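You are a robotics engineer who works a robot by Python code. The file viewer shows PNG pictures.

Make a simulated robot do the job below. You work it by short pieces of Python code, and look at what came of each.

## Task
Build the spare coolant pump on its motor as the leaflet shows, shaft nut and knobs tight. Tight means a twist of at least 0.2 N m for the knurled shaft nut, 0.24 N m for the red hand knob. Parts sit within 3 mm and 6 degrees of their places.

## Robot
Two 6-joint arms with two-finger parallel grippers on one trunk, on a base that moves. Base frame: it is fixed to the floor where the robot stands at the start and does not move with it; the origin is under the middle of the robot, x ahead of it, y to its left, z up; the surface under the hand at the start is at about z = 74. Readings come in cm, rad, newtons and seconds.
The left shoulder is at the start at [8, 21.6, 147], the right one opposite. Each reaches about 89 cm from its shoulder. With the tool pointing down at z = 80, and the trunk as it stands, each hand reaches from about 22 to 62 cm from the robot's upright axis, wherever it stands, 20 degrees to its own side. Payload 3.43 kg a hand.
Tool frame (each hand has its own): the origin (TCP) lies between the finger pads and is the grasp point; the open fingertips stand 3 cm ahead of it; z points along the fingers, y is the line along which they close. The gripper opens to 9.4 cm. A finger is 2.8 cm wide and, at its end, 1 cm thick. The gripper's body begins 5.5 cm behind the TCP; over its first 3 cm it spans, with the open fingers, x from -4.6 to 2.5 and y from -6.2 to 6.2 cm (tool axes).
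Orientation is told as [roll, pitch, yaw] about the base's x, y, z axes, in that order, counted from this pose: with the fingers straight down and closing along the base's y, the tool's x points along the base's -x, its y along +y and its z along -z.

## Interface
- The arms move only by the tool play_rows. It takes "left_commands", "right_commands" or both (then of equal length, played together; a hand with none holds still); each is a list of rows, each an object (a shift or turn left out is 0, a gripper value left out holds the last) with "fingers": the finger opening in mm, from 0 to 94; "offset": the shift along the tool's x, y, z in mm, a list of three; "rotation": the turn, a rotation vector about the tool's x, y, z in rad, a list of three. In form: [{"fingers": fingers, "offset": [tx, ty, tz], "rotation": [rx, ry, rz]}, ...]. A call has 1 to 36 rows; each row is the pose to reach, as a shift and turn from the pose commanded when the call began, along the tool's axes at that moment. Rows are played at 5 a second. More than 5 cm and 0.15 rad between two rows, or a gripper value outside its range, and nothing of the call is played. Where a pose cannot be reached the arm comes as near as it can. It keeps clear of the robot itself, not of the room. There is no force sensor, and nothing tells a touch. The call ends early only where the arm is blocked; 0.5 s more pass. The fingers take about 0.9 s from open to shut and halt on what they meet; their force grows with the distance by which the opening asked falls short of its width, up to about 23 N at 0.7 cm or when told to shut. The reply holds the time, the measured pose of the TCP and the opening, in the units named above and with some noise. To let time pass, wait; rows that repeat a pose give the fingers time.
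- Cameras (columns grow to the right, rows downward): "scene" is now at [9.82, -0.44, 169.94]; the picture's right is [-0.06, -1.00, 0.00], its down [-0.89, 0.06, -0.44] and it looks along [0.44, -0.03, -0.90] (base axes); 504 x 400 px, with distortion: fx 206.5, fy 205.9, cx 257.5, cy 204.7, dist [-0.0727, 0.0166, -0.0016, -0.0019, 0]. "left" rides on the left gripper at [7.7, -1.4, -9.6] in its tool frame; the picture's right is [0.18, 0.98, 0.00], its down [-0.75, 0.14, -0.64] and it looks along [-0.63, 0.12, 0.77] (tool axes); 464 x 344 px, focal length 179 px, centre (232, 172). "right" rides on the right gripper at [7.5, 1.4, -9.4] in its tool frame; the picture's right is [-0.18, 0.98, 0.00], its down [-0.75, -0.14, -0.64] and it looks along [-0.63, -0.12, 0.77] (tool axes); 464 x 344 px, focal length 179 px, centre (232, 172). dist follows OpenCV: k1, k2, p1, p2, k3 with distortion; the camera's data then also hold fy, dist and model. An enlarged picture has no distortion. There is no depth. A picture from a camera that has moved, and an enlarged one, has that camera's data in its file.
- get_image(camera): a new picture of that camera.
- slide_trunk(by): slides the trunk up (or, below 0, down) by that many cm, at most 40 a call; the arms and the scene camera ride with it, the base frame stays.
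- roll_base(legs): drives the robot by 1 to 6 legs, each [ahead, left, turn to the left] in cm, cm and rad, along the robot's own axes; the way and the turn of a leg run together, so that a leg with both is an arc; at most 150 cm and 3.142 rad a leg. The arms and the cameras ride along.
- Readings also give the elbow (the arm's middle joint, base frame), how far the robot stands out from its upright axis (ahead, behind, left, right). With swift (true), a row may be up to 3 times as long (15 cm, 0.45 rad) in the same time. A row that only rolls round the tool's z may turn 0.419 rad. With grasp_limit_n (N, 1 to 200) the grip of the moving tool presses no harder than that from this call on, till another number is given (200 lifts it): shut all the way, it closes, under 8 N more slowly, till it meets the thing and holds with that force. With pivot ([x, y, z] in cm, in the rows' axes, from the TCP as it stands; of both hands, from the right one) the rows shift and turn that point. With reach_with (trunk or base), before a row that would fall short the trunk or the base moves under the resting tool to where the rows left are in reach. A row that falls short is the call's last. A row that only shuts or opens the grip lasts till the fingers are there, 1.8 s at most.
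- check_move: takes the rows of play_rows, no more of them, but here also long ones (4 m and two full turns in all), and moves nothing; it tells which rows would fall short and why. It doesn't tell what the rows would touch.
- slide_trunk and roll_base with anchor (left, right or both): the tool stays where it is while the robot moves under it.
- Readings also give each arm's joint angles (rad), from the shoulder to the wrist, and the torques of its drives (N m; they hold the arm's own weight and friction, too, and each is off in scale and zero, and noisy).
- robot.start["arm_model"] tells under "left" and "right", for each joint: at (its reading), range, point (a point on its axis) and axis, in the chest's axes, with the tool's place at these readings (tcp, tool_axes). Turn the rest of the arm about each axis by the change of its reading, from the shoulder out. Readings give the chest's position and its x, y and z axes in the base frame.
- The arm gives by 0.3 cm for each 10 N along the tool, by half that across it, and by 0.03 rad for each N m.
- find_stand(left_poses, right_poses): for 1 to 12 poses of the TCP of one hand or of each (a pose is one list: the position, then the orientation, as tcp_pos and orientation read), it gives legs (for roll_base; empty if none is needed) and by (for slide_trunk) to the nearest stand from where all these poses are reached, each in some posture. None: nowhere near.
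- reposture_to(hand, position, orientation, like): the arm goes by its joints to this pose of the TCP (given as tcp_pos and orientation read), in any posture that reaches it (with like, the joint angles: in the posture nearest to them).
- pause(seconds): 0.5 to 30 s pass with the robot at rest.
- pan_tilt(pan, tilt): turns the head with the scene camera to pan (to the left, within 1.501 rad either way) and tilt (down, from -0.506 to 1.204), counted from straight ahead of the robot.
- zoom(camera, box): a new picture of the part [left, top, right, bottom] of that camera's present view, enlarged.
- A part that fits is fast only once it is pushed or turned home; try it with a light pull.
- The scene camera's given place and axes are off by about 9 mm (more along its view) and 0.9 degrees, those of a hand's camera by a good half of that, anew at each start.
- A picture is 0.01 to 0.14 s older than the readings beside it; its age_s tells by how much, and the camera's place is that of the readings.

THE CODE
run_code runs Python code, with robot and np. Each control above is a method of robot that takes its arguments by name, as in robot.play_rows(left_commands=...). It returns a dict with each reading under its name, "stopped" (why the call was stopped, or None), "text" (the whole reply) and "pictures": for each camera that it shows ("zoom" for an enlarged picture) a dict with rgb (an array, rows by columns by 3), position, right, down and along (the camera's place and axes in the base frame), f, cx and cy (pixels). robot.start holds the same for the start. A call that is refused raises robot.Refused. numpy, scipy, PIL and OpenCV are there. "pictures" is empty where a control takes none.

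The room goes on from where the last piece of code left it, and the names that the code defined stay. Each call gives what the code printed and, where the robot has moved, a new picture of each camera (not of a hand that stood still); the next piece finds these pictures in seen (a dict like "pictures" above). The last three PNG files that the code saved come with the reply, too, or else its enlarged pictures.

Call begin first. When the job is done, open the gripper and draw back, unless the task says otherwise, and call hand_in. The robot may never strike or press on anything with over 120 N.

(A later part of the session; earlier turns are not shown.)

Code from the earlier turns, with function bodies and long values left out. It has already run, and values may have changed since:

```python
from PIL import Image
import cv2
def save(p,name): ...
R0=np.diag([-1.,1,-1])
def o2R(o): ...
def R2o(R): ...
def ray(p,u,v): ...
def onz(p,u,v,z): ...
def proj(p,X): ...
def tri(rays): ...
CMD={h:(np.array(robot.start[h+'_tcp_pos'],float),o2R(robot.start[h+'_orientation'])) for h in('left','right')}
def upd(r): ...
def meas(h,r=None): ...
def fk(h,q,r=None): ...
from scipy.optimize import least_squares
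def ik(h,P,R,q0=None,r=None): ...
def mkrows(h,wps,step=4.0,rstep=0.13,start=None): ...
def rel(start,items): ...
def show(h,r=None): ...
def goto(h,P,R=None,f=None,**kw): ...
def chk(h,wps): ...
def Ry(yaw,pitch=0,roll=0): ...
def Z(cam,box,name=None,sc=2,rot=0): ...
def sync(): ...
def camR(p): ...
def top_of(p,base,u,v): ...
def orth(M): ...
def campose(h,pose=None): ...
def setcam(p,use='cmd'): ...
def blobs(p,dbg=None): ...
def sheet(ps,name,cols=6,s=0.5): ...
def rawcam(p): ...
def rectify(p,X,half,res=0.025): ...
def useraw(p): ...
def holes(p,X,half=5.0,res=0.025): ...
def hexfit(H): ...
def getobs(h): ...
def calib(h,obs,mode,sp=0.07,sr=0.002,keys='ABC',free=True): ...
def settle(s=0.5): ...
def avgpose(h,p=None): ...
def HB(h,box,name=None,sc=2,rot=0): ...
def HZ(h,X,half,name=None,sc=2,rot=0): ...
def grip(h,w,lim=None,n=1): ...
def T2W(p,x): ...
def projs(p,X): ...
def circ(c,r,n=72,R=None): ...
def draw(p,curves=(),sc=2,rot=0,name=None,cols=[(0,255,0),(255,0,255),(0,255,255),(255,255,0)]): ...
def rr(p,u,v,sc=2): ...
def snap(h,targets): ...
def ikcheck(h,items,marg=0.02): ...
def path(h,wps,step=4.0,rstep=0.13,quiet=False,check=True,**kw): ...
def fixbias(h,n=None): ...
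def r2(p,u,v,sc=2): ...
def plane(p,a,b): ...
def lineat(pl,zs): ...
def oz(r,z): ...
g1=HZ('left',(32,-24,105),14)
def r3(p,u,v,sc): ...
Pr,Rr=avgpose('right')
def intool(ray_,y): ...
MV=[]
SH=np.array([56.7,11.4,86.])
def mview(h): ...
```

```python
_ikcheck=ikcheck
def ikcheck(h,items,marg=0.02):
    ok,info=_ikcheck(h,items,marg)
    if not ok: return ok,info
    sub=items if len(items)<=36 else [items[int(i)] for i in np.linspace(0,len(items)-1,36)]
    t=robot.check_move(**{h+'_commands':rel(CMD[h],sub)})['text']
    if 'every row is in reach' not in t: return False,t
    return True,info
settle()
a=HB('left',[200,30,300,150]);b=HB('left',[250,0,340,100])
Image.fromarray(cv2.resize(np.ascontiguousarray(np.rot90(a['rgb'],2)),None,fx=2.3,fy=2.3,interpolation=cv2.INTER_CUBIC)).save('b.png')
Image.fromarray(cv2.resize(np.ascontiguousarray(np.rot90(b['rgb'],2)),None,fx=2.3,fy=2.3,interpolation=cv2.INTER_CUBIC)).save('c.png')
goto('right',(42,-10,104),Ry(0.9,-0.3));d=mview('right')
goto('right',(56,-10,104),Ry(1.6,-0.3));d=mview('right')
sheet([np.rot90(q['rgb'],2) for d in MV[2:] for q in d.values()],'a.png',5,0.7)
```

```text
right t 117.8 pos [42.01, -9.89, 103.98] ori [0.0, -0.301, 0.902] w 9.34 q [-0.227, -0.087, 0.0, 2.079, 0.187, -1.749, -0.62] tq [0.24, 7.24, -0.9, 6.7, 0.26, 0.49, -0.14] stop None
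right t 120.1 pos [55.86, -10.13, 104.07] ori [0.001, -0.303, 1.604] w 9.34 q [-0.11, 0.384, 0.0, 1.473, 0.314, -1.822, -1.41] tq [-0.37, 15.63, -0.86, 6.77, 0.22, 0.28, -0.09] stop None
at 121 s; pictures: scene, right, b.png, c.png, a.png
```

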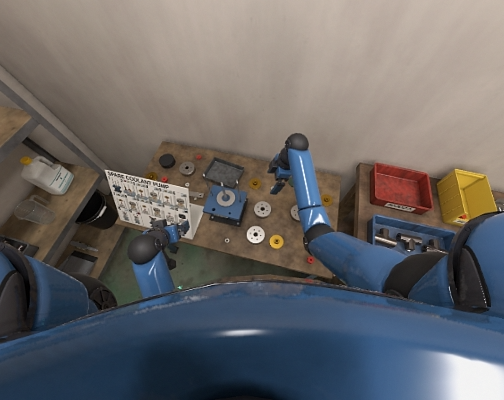

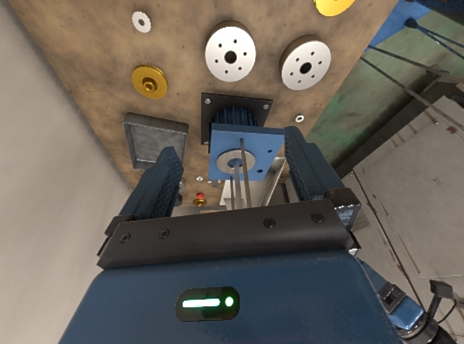

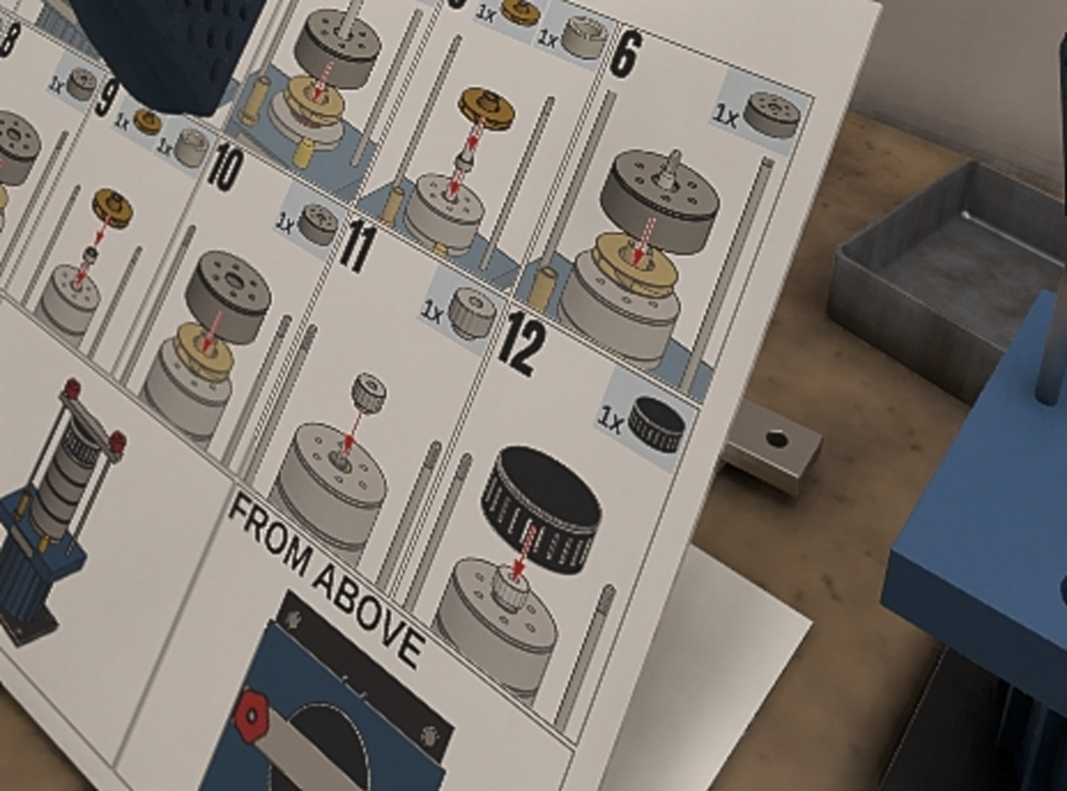

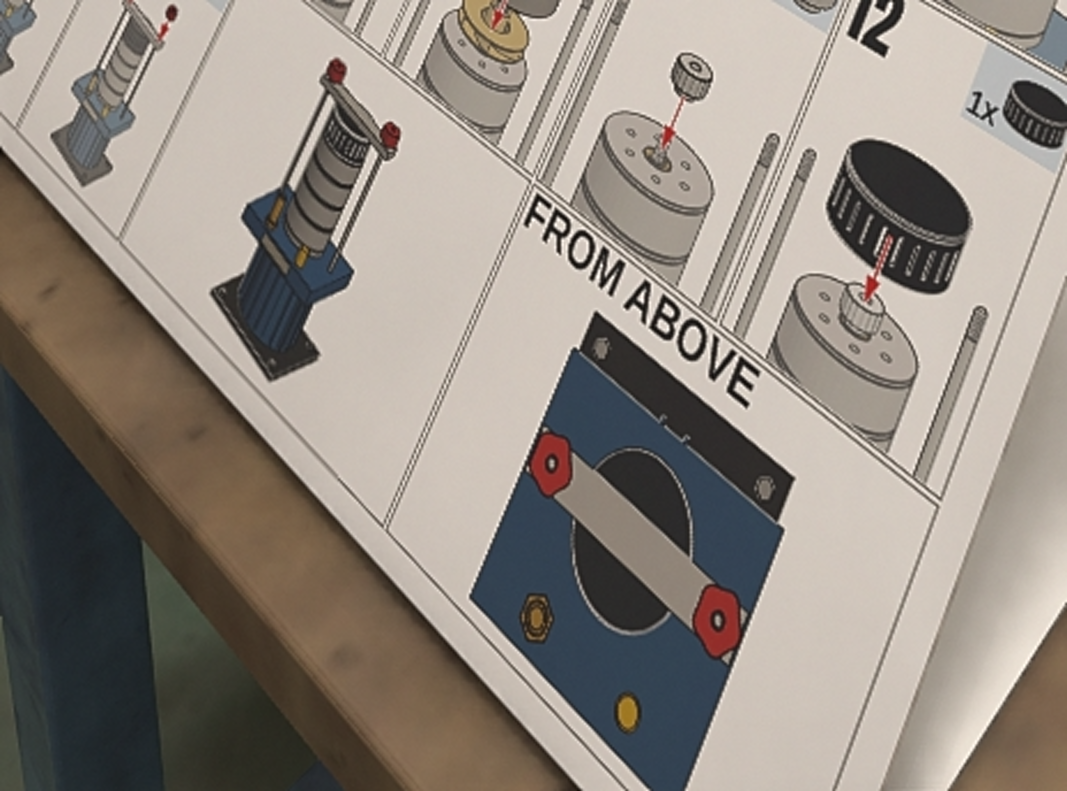

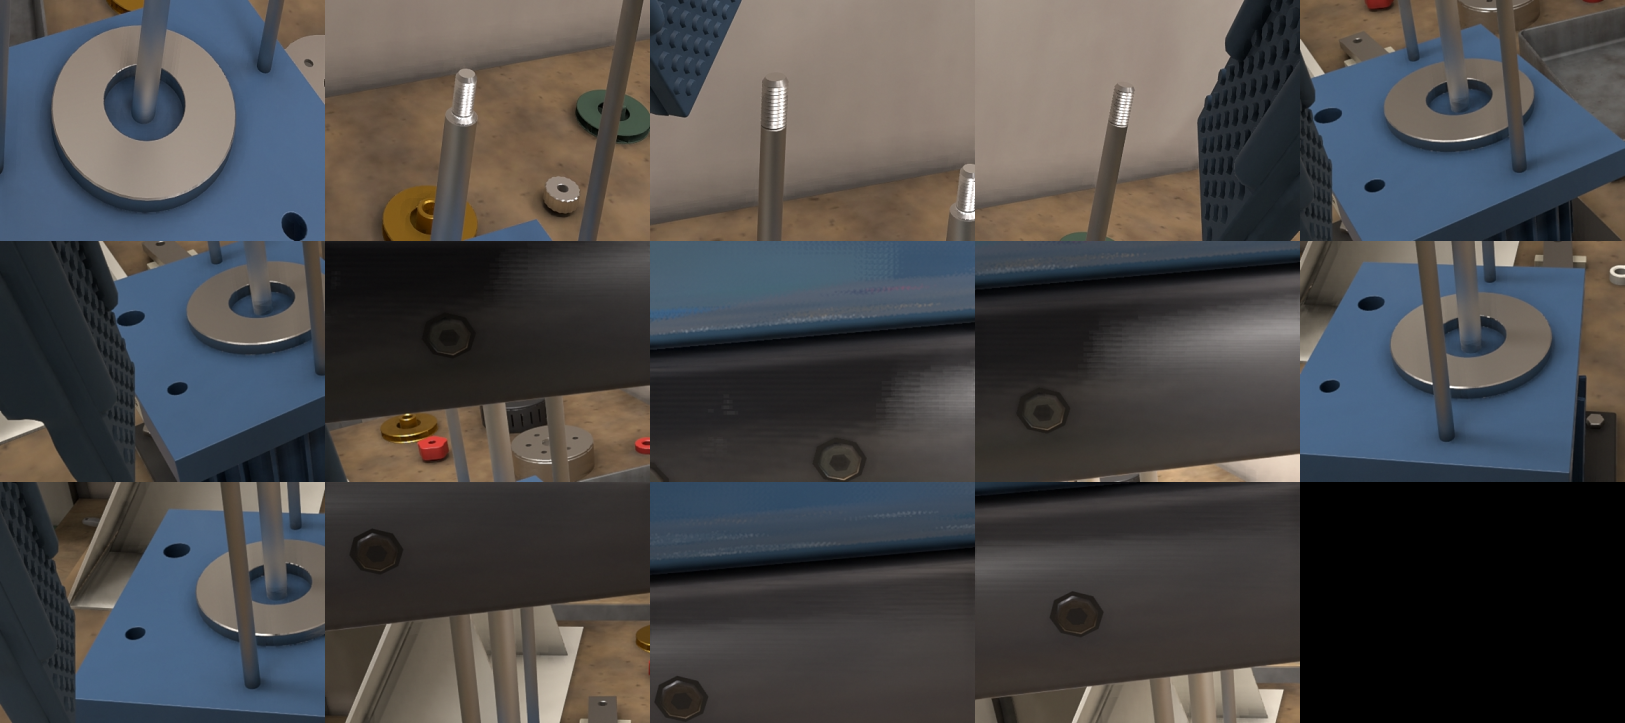

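```python
from scipy.ndimage import map_coordinates
def edgepts(p,c,r,win,n=60,arc=None,R=None,sign=0,feat=None,thr=2.0):
    a=np.linspace(0,2*np.pi,n,endpoint=False)
    if arc is not None:
        v=p['position']-c
        if R is not None: v=R.T@v
        a0=np.arctan2(v[1],v[0]);dd=np.abs((a-a0+np.pi)%(2*np.pi)-np.pi)   # 0 = side near the camera
        a=a[(dd>=np.radians(arc[0]))&(dd<=np.radians(arc[1]))]
    D=np.c_[np.cos(a),np.sin(a),0*a]
    if R is not None: D=D@R.T
    s=np.linspace(-win,win,41)
    X=c+D[:,None,:]*(r+s)[None,:,None];uv=projs(p,X.reshape(-1,3)).reshape(len(a),41,2)
    H,W=p['rgb'].shape[:2];ok=((uv[...,0]>2)&(uv[...,0]<W-2)&(uv[...,1]>2)&(uv[...,1]<H-2)).all(1)
    im=cv2.GaussianBlur(p['rgb'].astype(np.float32),(0,0),0.8)
    if feat is not None: im=(im@np.array(feat,np.float32))[...,None]
    V=np.stack([map_coordinates(im[...,k],[uv[...,1]-.5,uv[...,0]-.5],order=3,mode='nearest') for k in range(im.shape[2])],-1)
    G=np.gradient(V,axis=1);g=np.linalg.norm(G,axis=2) if sign==0 else sign*G.sum(2)
    pix=np.linalg.norm(uv[:,1]-uv[:,0],axis=1);out=[]
    for i in np.where(ok)[0]:
        j=g[i].argmax()
        if j<1 or j>39 or g[i,j]/pix[i]<thr: continue
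        y0,y1,y2=g[i,j-1:j+2];dj=0.5*(y0-y2)/(y0-2*y1+y2-1e-9)
        out.append(uv[i,j]+dj*(uv[i,j+1]-uv[i,j-1])/2)
    return np.array(out).reshape(-1,2)
def fitcirc(ps,c,r,fixz=False,fixr=False,wins=(0.4,0.2,0.1),R=None,verbose=True,**kw):
    c=np.array(c,float);Rm=np.eye(3) if R is None else R
    for win in wins:
        O=[];Dd=[];I=[]
        for i,p in enumerate(ps):
            e=edgepts(p,c,r,win,R=R,**kw)
            d=((e[:,:1]-p['cx'])/p['f'])*p['right']+((e[:,1:]-p['cy'])/p['f'])*p['down']+p['along']
            O.append(np.tile((p['position']-c)@Rm,(len(e),1)));Dd.append(d@Rm);I+= [i]*len(e)
        O=np.vstack(O);Dd=np.vstack(Dd);I=np.array(I)
        def f(x):
            z=0 if fixz else x[2];rr_=r if fixr else x[3]
            X=O+Dd*((z-O[:,2])/Dd[:,2])[:,None];return np.linalg.norm(X[:,:2]-x[:2],axis=1)-rr_
        s=least_squares(f,[0,0,0,r],loss='cauchy',f_scale=max(0.02,win/6));x=s.x
        c=c+Rm@np.array([x[0],x[1],0 if fixz else x[2]]);r=r if fixr else x[3]
    e=s.fun
    if verbose: print('c',c.round(3),'r',round(r,3),'n',len(e),'mad',np.median(np.abs(e)).round(3),'inl',(np.abs(e)<0.05).mean().round(2))
    return c,r
fl=[d['flange'] for d in MV];po=[d['ports'] for d in MV if 'ports' in d]
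c,r=fitcirc(fl,(56.7,11.4,86.3),4.0,wins=(0.9,0.5,0.25,0.12),feat=[1,0,-1],sign=-1);FL=(c,r)
for q in fl: fitcirc([q],c,r,fixz=True,wins=(.25,.12),feat=[1,0,-1],sign=-1)
c2,r2_=fitcirc(fl,c,1.8,wins=(0.4,0.25,0.12),feat=[1,0,-1],sign=1)
hb=fitcirc(po,(52.2,17.6,85.7),0.75,wins=(0.7,0.4,0.2,0.1),sign=1)
hs=fitcirc(po,(49.4,9.9,85.7),0.5,wins=(0.5,0.4,0.2,0.1),sign=1)
sheet([draw(q,[circ(c,r),circ(c2,r2_),circ(*hb),circ(*hs)],1,2) for q in fl+po],'a.png',3,1)
```

```text
c [57.252 12.123 87.206] r 4.512 n 279 mad 0.015 inl 0.91
c [57.249 12.131 87.206] r 4.517 n 58 mad 0.006 inl 1.0
c [57.278 12.116 87.206] r 4.517 n 58 mad 0.006 inl 1.0
c [57.229 12.117 87.206] r 4.51 n 57 mad 0.003 inl 1.0
c [57.198 12.078 87.206] r 4.509 n 53 mad 0.014 inl 0.94
c [57.275 12.14  87.206] r 4.506 n 53 mad 0.009 inl 0.96
c [57.244 12.126 87.246] r 1.999 n 257 mad 0.015 inl 0.92
c [51.746 18.029 86.396] r 0.833 n 239 mad 0.009 inl 0.92
c [49.378 10.337 86.421] r 0.537 n 240 mad 0.011 inl 0.97
at 121 s; pictures: a.png
```

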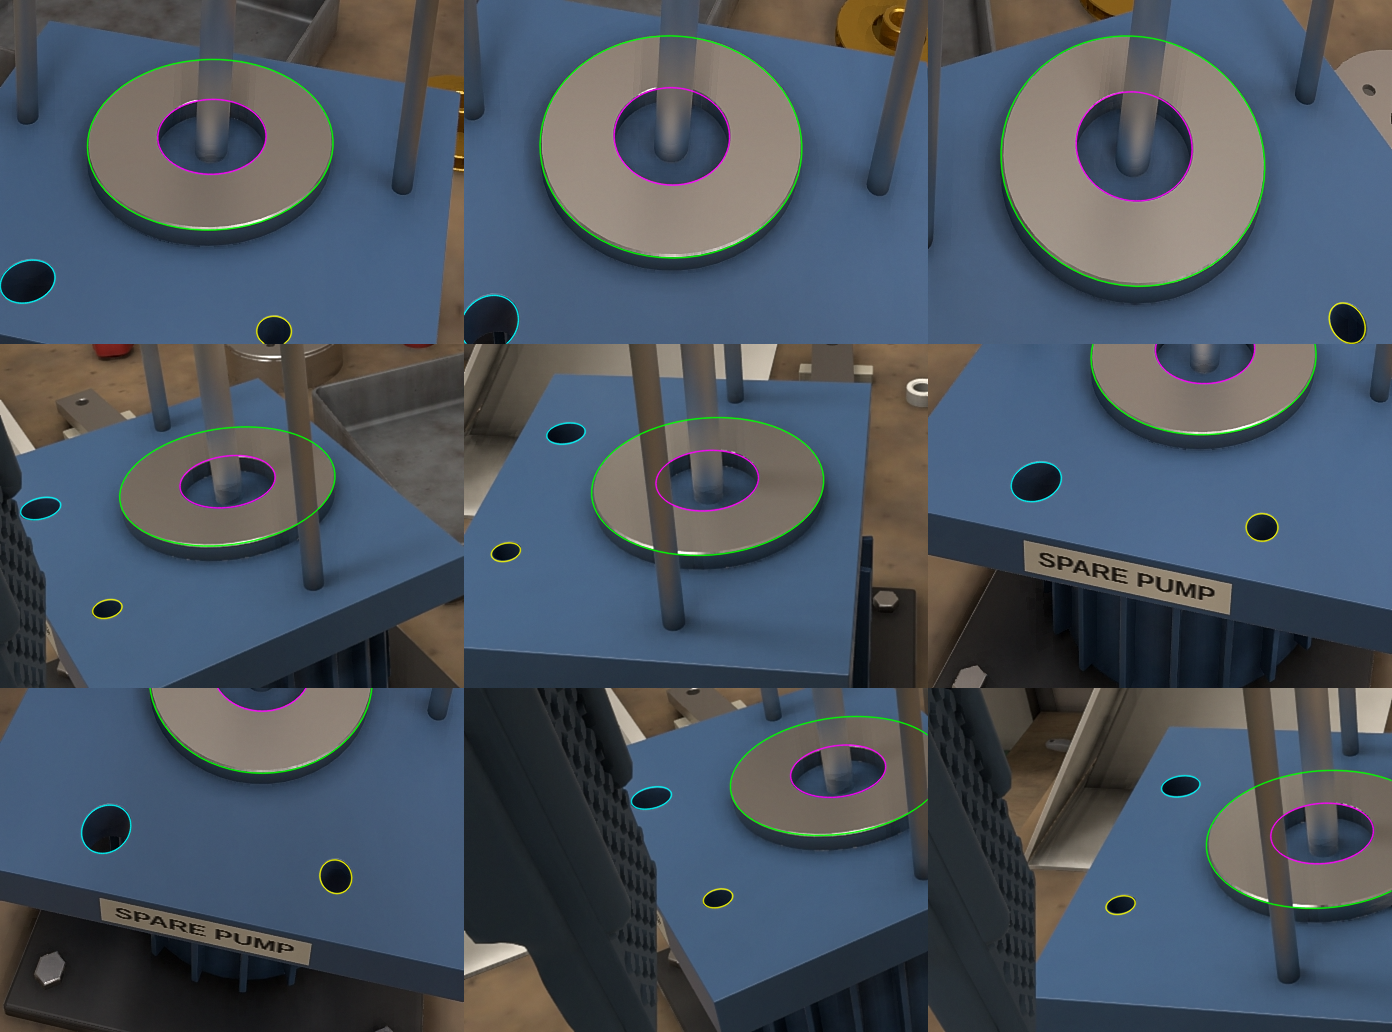

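```python
SH=np.array([57.25,12.12,87.22]);PB=np.array([51.75,18.03,86.41]);PS=np.array([49.38,10.34,86.41])
sheet([d[k] for k in('tip','rodL','rodR') for d in MV[:3]],'a.png',3,1)
```

```text
at 121 s; pictures: a.png
```

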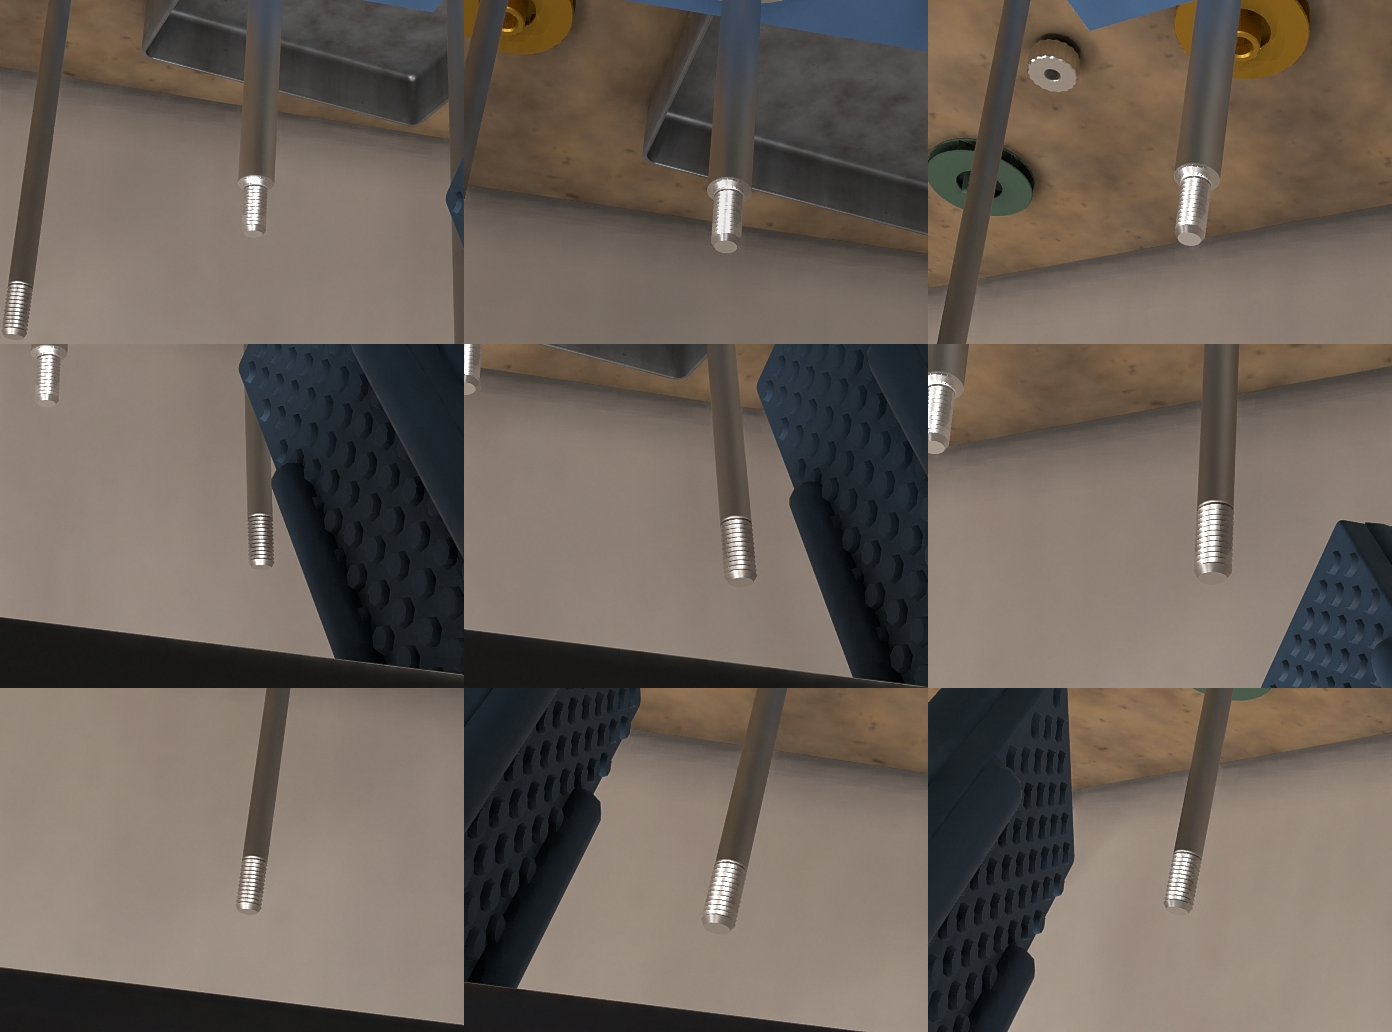

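```python
def sr(ps,cols,u,v,sc=1):
    W,H=464*sc,344*sc;i=int(v//H)*cols+int(u//W);return rr(ps[i],u%W,v%H,sc)
ps=[d[k] for k in('tip','rodL','rodR') for d in MV[:3]]
TIP=tri([sr(ps,3,*x) for x in[(254,234),(725.5,246.5),(1189.5,238.5)]]);print(TIP)
RL=tri([sr(ps,3,*x) for x in[(262,567),(741,582),(1213,577.5)]]);print(RL)
RR=tri([sr(ps,3,*x) for x in[(248,912),(718,929),(1178,911)]]);print(RR)
print('shoulder',tri([sr(ps,3,*x) for x in[(256.5,181),(729.5,188),(1197,176)]]))
print('thread start L',tri([sr(ps,3,*x) for x in[(260,516),(736,521),(1215,507)]]))
def wid(p,a,b,X):
    return np.linalg.norm(np.array(a)-b)/p['f']*((X-p['position'])@p['along'])
print(wid(ps[0],(239,170),(275,173),TIP[0]-[0,0,2]),wid(ps[0],(243,220),(266,222),TIP[0]),wid(ps[3],(248,510),(272,510),RL[0]-[0,0,2]))
print(np.linalg.norm(RL[0]-RR[0]),(RL[0]+RR[0])/2,np.degrees(np.arctan2(*(RL[0]-RR[0])[:2])))
goto('right',(46,-20,98),Ry(0.5,-0.1),quiet=True)
FV=[]
goto('right',(33,-31,87),Ry(-0.3,-0.4));settle();FV.append(HZ('right',(40.3,-31,77),5))
goto('right',(39,-31,87),Ry(-0.3,0.0));settle();FV.append(HZ('right',(40.3,-31,77),5))
goto('right',(41,-25,87),Ry(-1.2,-0.2));settle();FV.append(HZ('right',(40.3,-31,77),5))
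sheet(FV,'a.png',2,1.5)
```

```text
(array([ 57.2311236 ,  12.15923824, 100.94861935]), [0.011, 0.028, 0.028])
(array([ 59.33839902,  19.06063201, 105.46408885]), [0.006, 0.026, 0.026])
(array([ 55.15347483,   5.2555612 , 105.47539718]), [0.012, 0.028, 0.035])
shoulder (array([57.22338922, 12.15304639, 99.05572367]), [0.016, 0.013, 0.004])
thread start L (array([ 59.32326822,  19.05154122, 103.78304986]), [0.004, 0.023, 0.022])
1.196741533362348 0.7486905097454236 0.774921560227074
14.425453144897093 [ 57.24593692  12.1580966  105.46974302] 16.86436429969911
Traceback (most recent call last):
  File "code30", line 16, in <module>
    goto('right',(33,-31,87),Ry(-0.3,-0.4));settle();FV.append(HZ('right',(40.3,-31,77),5))
    ~~~~^^^^^^^^^^^^^^^^^^^^^^^^^^^^^^^^^^^
  File "code4", line 70, in goto
    def goto(h,P,R=None,f=None,**kw): return path(h,[(P,R,f)],**kw)
                                             ~~~~^^^^^^^^^^^^^^^^^^
  File "code21", line 16, in path
    if not ok: raise RuntimeError('unreachable %s'%(info,))
               ^^^^^^^^^^^^^^^^^^^^^^^^^^^^^^^^^^^^^^^^^^^^
RuntimeError: unreachable right hand would fall short: row 7 (row 7: the arm would meet the robot's body; short by 0.4 cm and 0.017 rad; the last pose is in reach with the trunk moved by -25.0 cm; with reach_with the robot looks for a place from which the rows are in reach)
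at 123 s; pictures: scene, right
```

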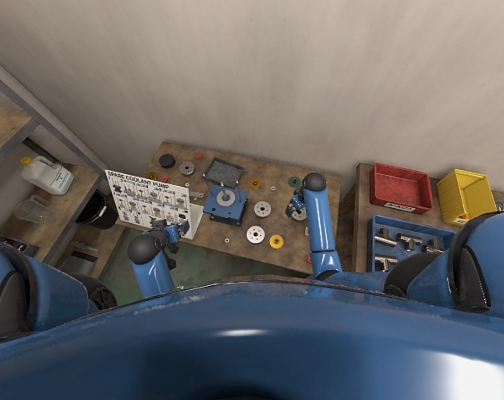

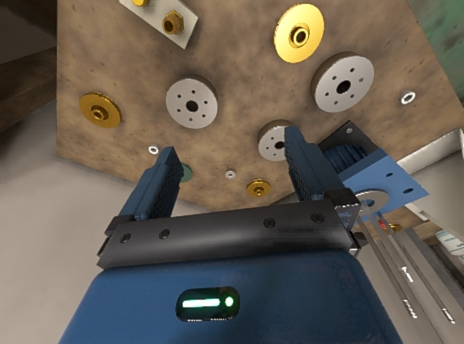

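```python
TIPZ=100.95;SHXY=np.array([57.24,12.14]);RODL=np.array([59.335,19.045,105.47]);RODR=np.array([55.15,5.24,105.47]);YAW=np.radians(-16.86)
FV=[]
goto('right',(38,-31,88),Ry(-0.3,-0.0));settle();FV.append(HZ('right',(40.3,-31,77),5))
goto('right',(43,-31,88),Ry(-0.3,0.0));settle();FV.append(HZ('right',(40.3,-31,77),5))
goto('right',(42,-24,86),Ry(-1.4,-0.2));settle();FV.append(HZ('right',(40.3,-31,77),5))
goto('right',(45,-25,86),Ry(-2.4,-0.3));settle();FV.append(HZ('right',(40.3,-31,77),5))
sheet(FV,'a.png',2,1.5)
```

```text
right t 124.7 pos [37.82, -30.75, 87.97] ori [0.002, -0.001, -0.3] w 9.34 q [0.3, -0.112, 0.0, 1.627, 0.002, -1.515, 0.002] tq [-0.64, 6.85, -0.87, 6.75, -0.13, 0.08, -0.13] stop None
right t 126.1 pos [42.82, -30.75, 88.0] ori [0.001, -0.001, -0.298] w 9.34 q [0.26, 0.023, 0.0, 1.484, 0.0, -1.506, 0.04] tq [0.23, 10.1, -0.86, 6.09, 0.06, 0.15, -0.18] stop None
right t 128.8 pos [41.93, -23.97, 86.09] ori [-0.002, -0.2, -1.403] w 9.34 q [-0.049, -0.035, 0.0, 1.473, -0.201, -1.419, 1.48] tq [0.29, 8.16, -0.89, 6.46, -0.16, 0.2, -0.16] stop None
right t 131.4 pos [45.03, -24.86, 86.14] ori [0.002, -0.301, -2.401] w 9.34 q [-0.019, 0.206, 0.0, 1.161, -0.199, -1.593, 2.436] tq [-0.1, 11.96, -0.96, 6.2, -0.31, -0.13, -0.18] stop None
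at 132 s; pictures: scene, right, a.png
```

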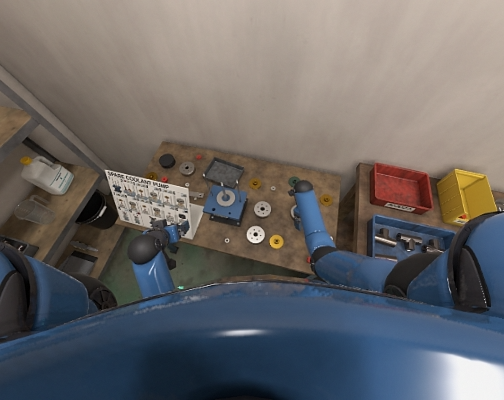

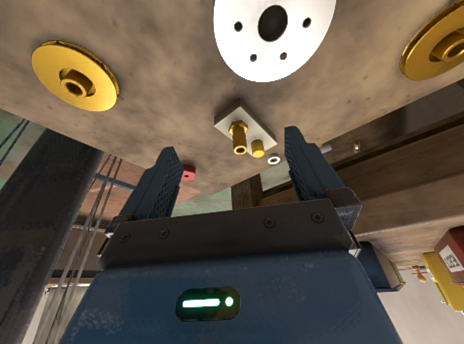

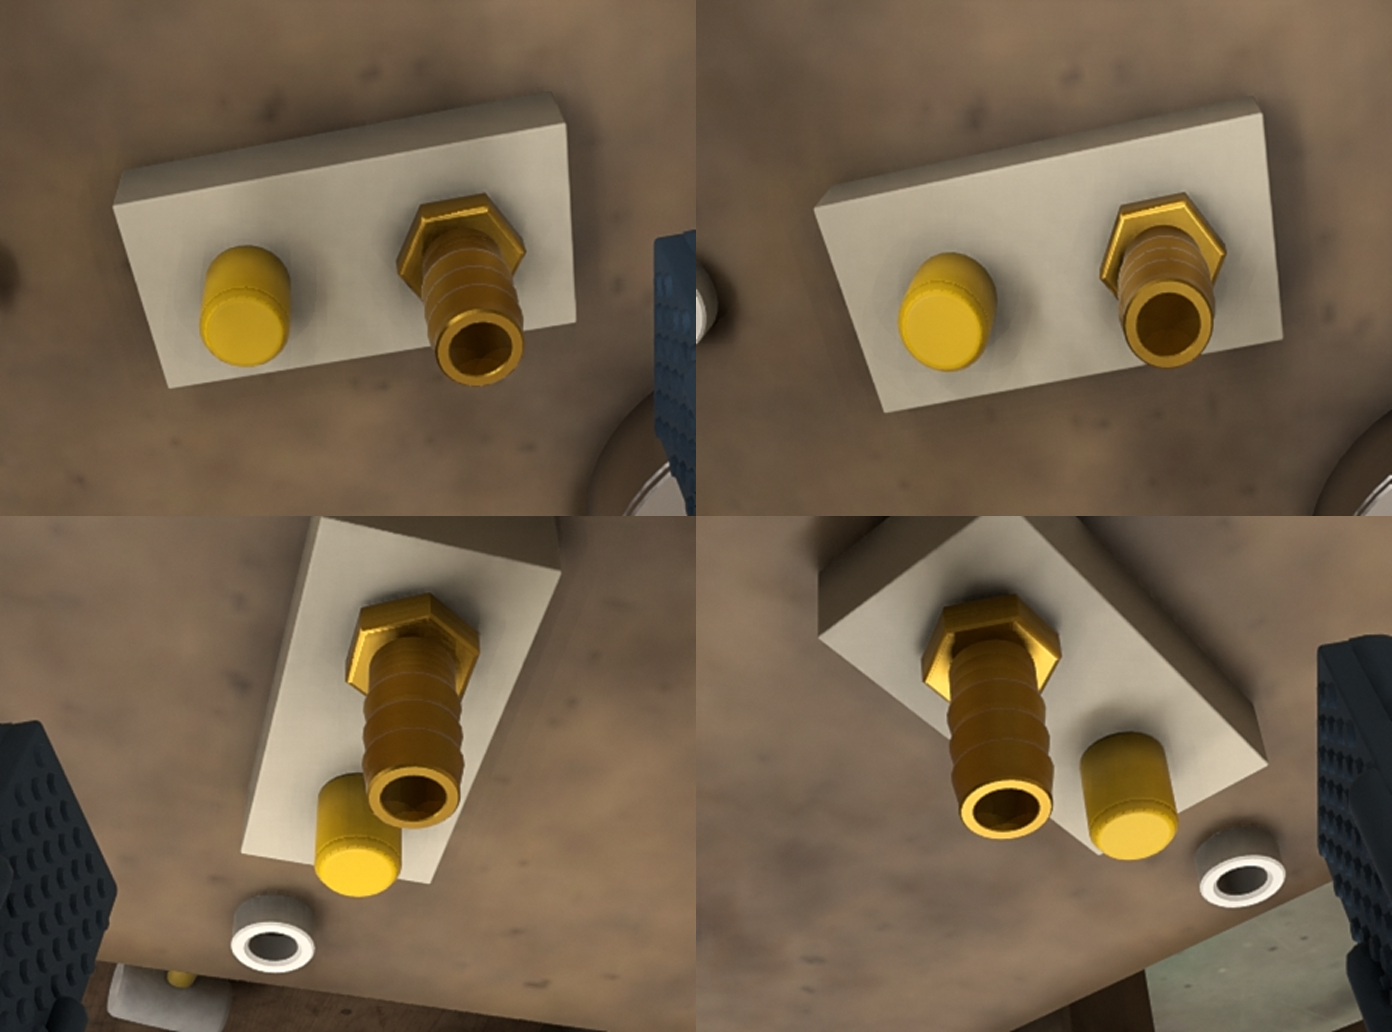

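```python
def T(ps,cols,sc,pts):
    X,e=tri([sr(ps,cols,*x,sc=sc) for x in pts]);return X.round(3),e
NT=T(FV,2,1.5,[(479,347),(1168,324),(413,797),(1005,808)]);print('nipple top',NT)
PT=T(FV,2,1.5,[(245,330),(942,329),(358,872),(1134,835)]);print('plug top',PT)
print('block',T(FV,2,1.5,[(566,124),(1262,114)]),T(FV,2,1.5,[(114,206),(815,209),(430,883),(1268,765)]),T(FV,2,1.5,[(576,322),(1282,338),(818,637)]))
print('table',T(FV,2,1.5,[(370,72),(1090,103)]),T(FV,2,1.5,[(430,441),(1158,452)]))
print('hex',T(FV,2,1.5,[(487,205),(1187,200),(479,650)]),T(FV,2,1.5,[(421,217),(1121,213)]),T(FV,2,1.5,[(523,256),(1224,252),(430,612)]))
c,r=fitcirc(FV,NT[0],0.6,wins=(0.12,0.06),sign=1);print(wid(FV[0],(423,290),(521,280),NT[0]-[0,0,1]),wid(FV[0],(200,315),(290,312),PT[0]-[0,0,.3]))
print('sleeve',T(FV,2,1.5,[(272,947),(1243,881)]))
```

```text
nipple top (array([ 41.567, -28.909,  79.742]), [0.03, 0.046, 0.027, 0.05])
plug top (array([ 40.282, -33.086,  77.771]), [0.003, 0.044, 0.023, 0.038])
block (array([ 40.195, -26.129,  75.812]), [0.001, 0.001]) (array([ 39.616, -36.436,  73.831]), [1.603, 2.051, 2.349, 1.386]) (array([ 42.647, -26.534,  78.546]), [0.754, 0.941, 1.609])
table (array([ 39.234, -29.501,  70.696]), [0.057, 0.057]) (array([ 44.926, -30.922,  76.962]), [0.213, 0.213])
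hex (array([ 41.646, -28.297,  75.733]), [0.58, 0.754, 1.327]) (array([ 40.37 , -29.244,  76.385]), [0.017, 0.017]) (array([ 41.989, -27.757,  76.367]), [0.091, 0.021, 0.073])
c [ 41.597 -28.937  79.77 ] r 0.556 n 198 mad 0.012 inl 0.87
2.7247390993639202 2.659666235133575
sleeve (array([ 37.596, -39.229,  74.909]), [0.011, 0.011])
at 132 s; pictures: none, as the robot has not moved
```

```python
NIP=np.array([41.58,-28.92,79.75]);PLUG=np.array([40.28,-33.09,77.78])
goto('right',(45,-25,96),Ry(-2.4,-0.1),quiet=True)
goto('right',(38,-24,100),Ry(0),quiet=True)
goto('left',(36,20,108),Ry(0.0,-0.4),quiet=True);settle()
l1=HB('left',[200,0,464,196],'a.png')
s1=Z('scene',[0,100,260,306],'b.png')
goto('left',(46,26,112),Ry(0.3,-0.5),quiet=True);settle()
l2=HB('left',[130,0,394,196],'c.png')
```

```text
at 141 s; pictures: scene, right, left, a.png, b.png, c.png
```

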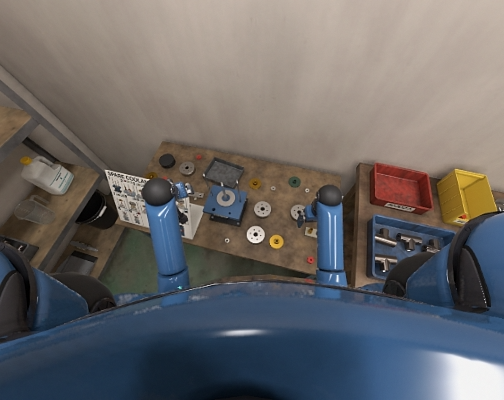

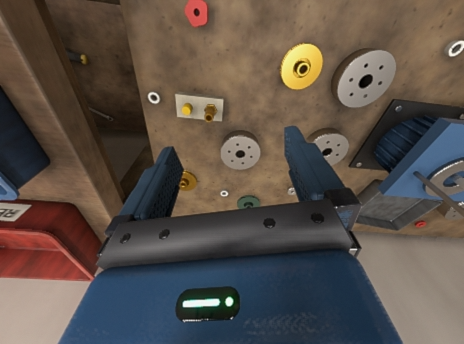

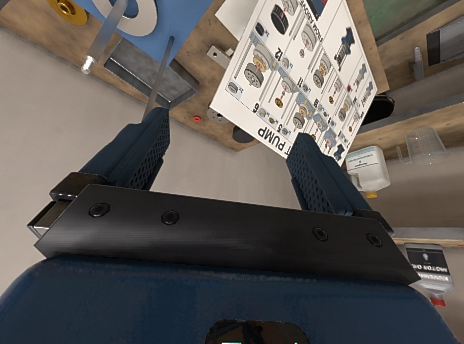

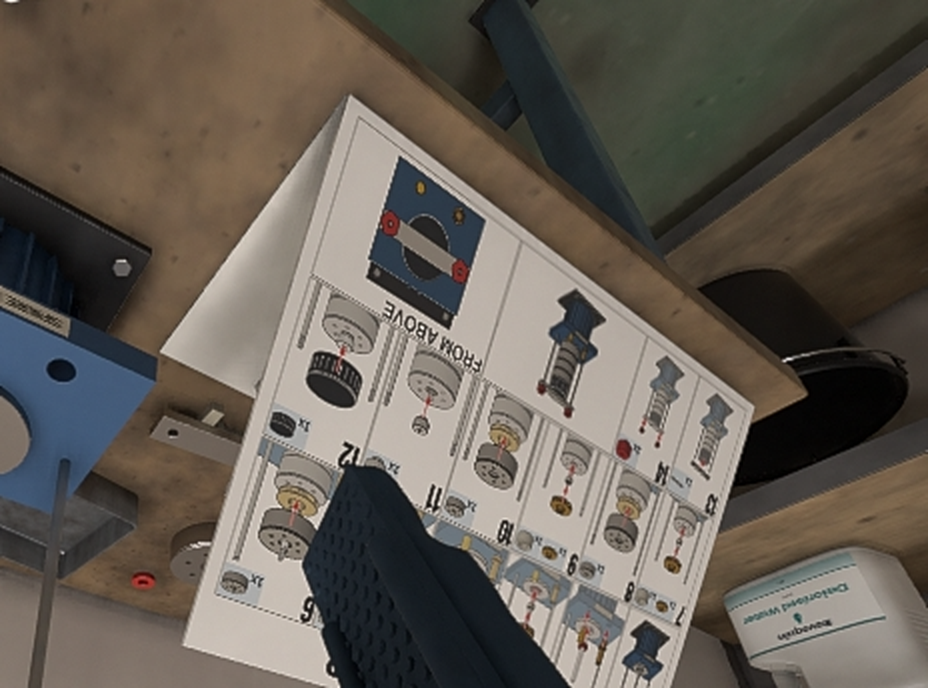

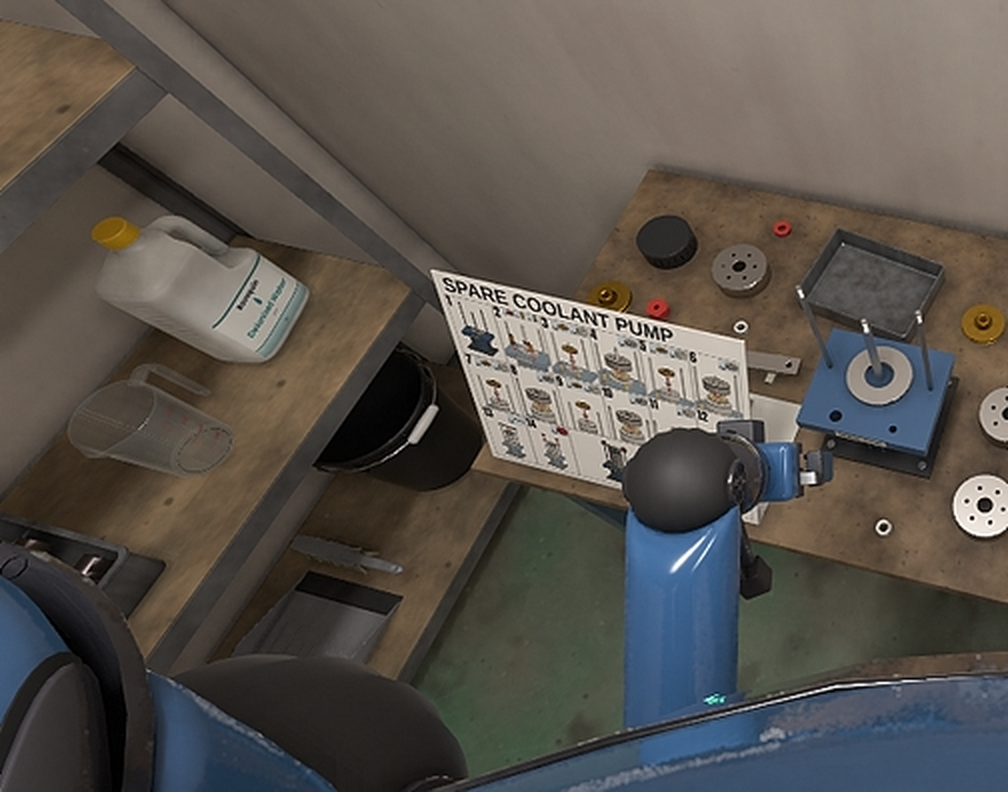

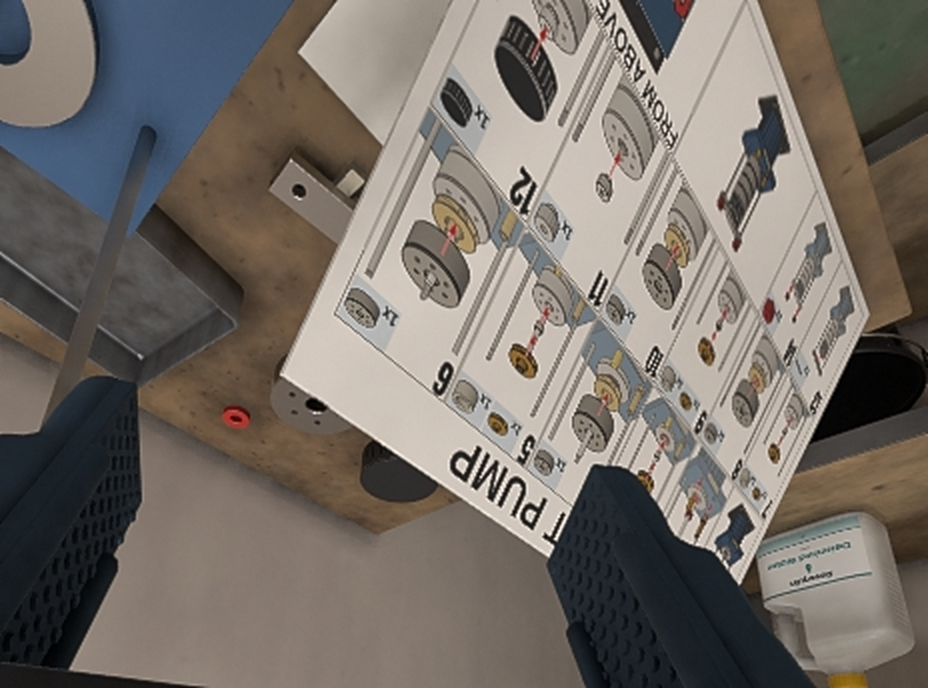

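```python
EU=np.array([np.cos(YAW),np.sin(YAW),0]);EV=np.array([-np.sin(YAW),np.cos(YAW),0]);EZ=np.array([0,0,1.])
def uv(X): X=np.array(X,float);return np.array([X[:2]@EU[:2],X[:2]@EV[:2],X[2] if len(X)>2 else 0]).round(2)
def W(u,v,z): return u*EU+v*EV+z*EZ
def pr(n,rays): X,e=tri(rays);print(n,X.round(1),'uvz',uv(X),e);return X
pr('leaf top right',[rr(l1,184,646),rr(l2,281,377),rr(s1,745,338)])
pr('leaf top left',[rr(l2,738,586),rr(s1,430,269)])
pr('leaf bot left',[rr(l1,755,405),rr(l2,871,316),rr(s1,492,457)])
pr('foot back right',[rr(l1,162,354),rr(l2,299,53)])
pr('table FL',[rr(l1,806,394),rr(l2,910,318),rr(s1,471,468)])
pr('table BL',[rr(l2,380,533),rr(s1,651,168)])
pr('seal',[rr(l1,143,581),rr(l2,236,417),rr(s1,782,228)])
pr('bar hole',[rr(l1,173,433),rr(l2,298,191),rr(s1,790,364)])
print('leaf bot right',uv(oz(rr(l1,350,95),74)),'leg',uv(oz(rr(l1,475,20),0)),uv(oz(rr(l1,520,0),0)),'brace',uv(oz(rr(l1,505,110),15)))
print('shelf low',uv(oz(rr(s1,523,488),10)),uv(oz(rr(s1,410,678),10)),uv(oz(rr(l1,645,235),10)),uv(oz(rr(l1,926,35),10)))
for n,(u,v,z) in dict(cap=(666,238,78),ch=(739,266,77),imp=(610,298,75.5),knob=(657,307,76),sl=(741,326,75),t1=(838,229,77),t2=(943,267,77),t3=(912,338,77)).items(): print(n,oz(rr(s1,u,v),z),uv(oz(rr(s1,u,v),z)))
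print('shaft',uv(SH),'robot',uv([0,0,0]),'R bench')
s2=Z('scene',[270,120,504,306],'a.png')
```

```text
leaf top right [ 55.5  25.9 100.3] uvz [ 45.59  40.92 100.35] [0.439, 0.269, 0.705]
leaf top left [69.8 70.3 93.7] uvz [46.39 87.52 93.7 ] [2.806, 2.806]
leaf bot left [52.4 67.7 76.9] uvz [30.52 79.98 76.91] [0.421, 0.316, 0.322]
foot back right [58.8 24.9 75.2] uvz [48.99 40.9  75.24] [0.105, 0.105]
table FL [51.2 70.7 76.4] uvz [28.51 82.47 76.39] [0.482, 0.427, 0.296]
table BL [108.3  55.3  74. ] uvz [87.64 84.34 74.04] [1.099, 1.099]
seal [93.  30.5 74.8] uvz [80.18 56.21 74.8 ] [0.414, 0.383, 0.796]
bar hole [66.1 27.4 75.5] uvz [55.29 45.4  75.49] [0.469, 0.257, 0.723]
leaf bot right [30.47 41.52 74.  ] leg [35.98 79.87  0.  ] [31.96 83.14  0.  ] brace [38.12 84.18 15.  ]
shelf low [ 40.12 122.4   10.  ] [ -3.22 124.41  10.  ] [ 39.85 121.58  10.  ] [ 10.42 123.53  10.  ]
cap [89.2 47.5 78. ] [71.59 71.33 78.  ]
ch [83.6 35.5 77. ] [69.71 58.22 77.  ]
imp [79.8 56.1 75.5] [60.1  76.83 75.5 ]
knob [77.2 48.1 76. ] [59.93 68.42 76.  ]
sl [73.5 34.9 75. ] [60.22 54.72 75.  ]
t1 [90.1 19.8 77. ] [80.48 45.08 77.  ]
t2 [81.3  2.7 77. ] [77.02 26.16 77.  ]
t3 [68.3  7.9 77. ] [63.07 27.37 77.  ]
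shaft [51.27 28.2  87.22] robot [0. 0. 0.] R bench
at 141 s; pictures: a.png
```

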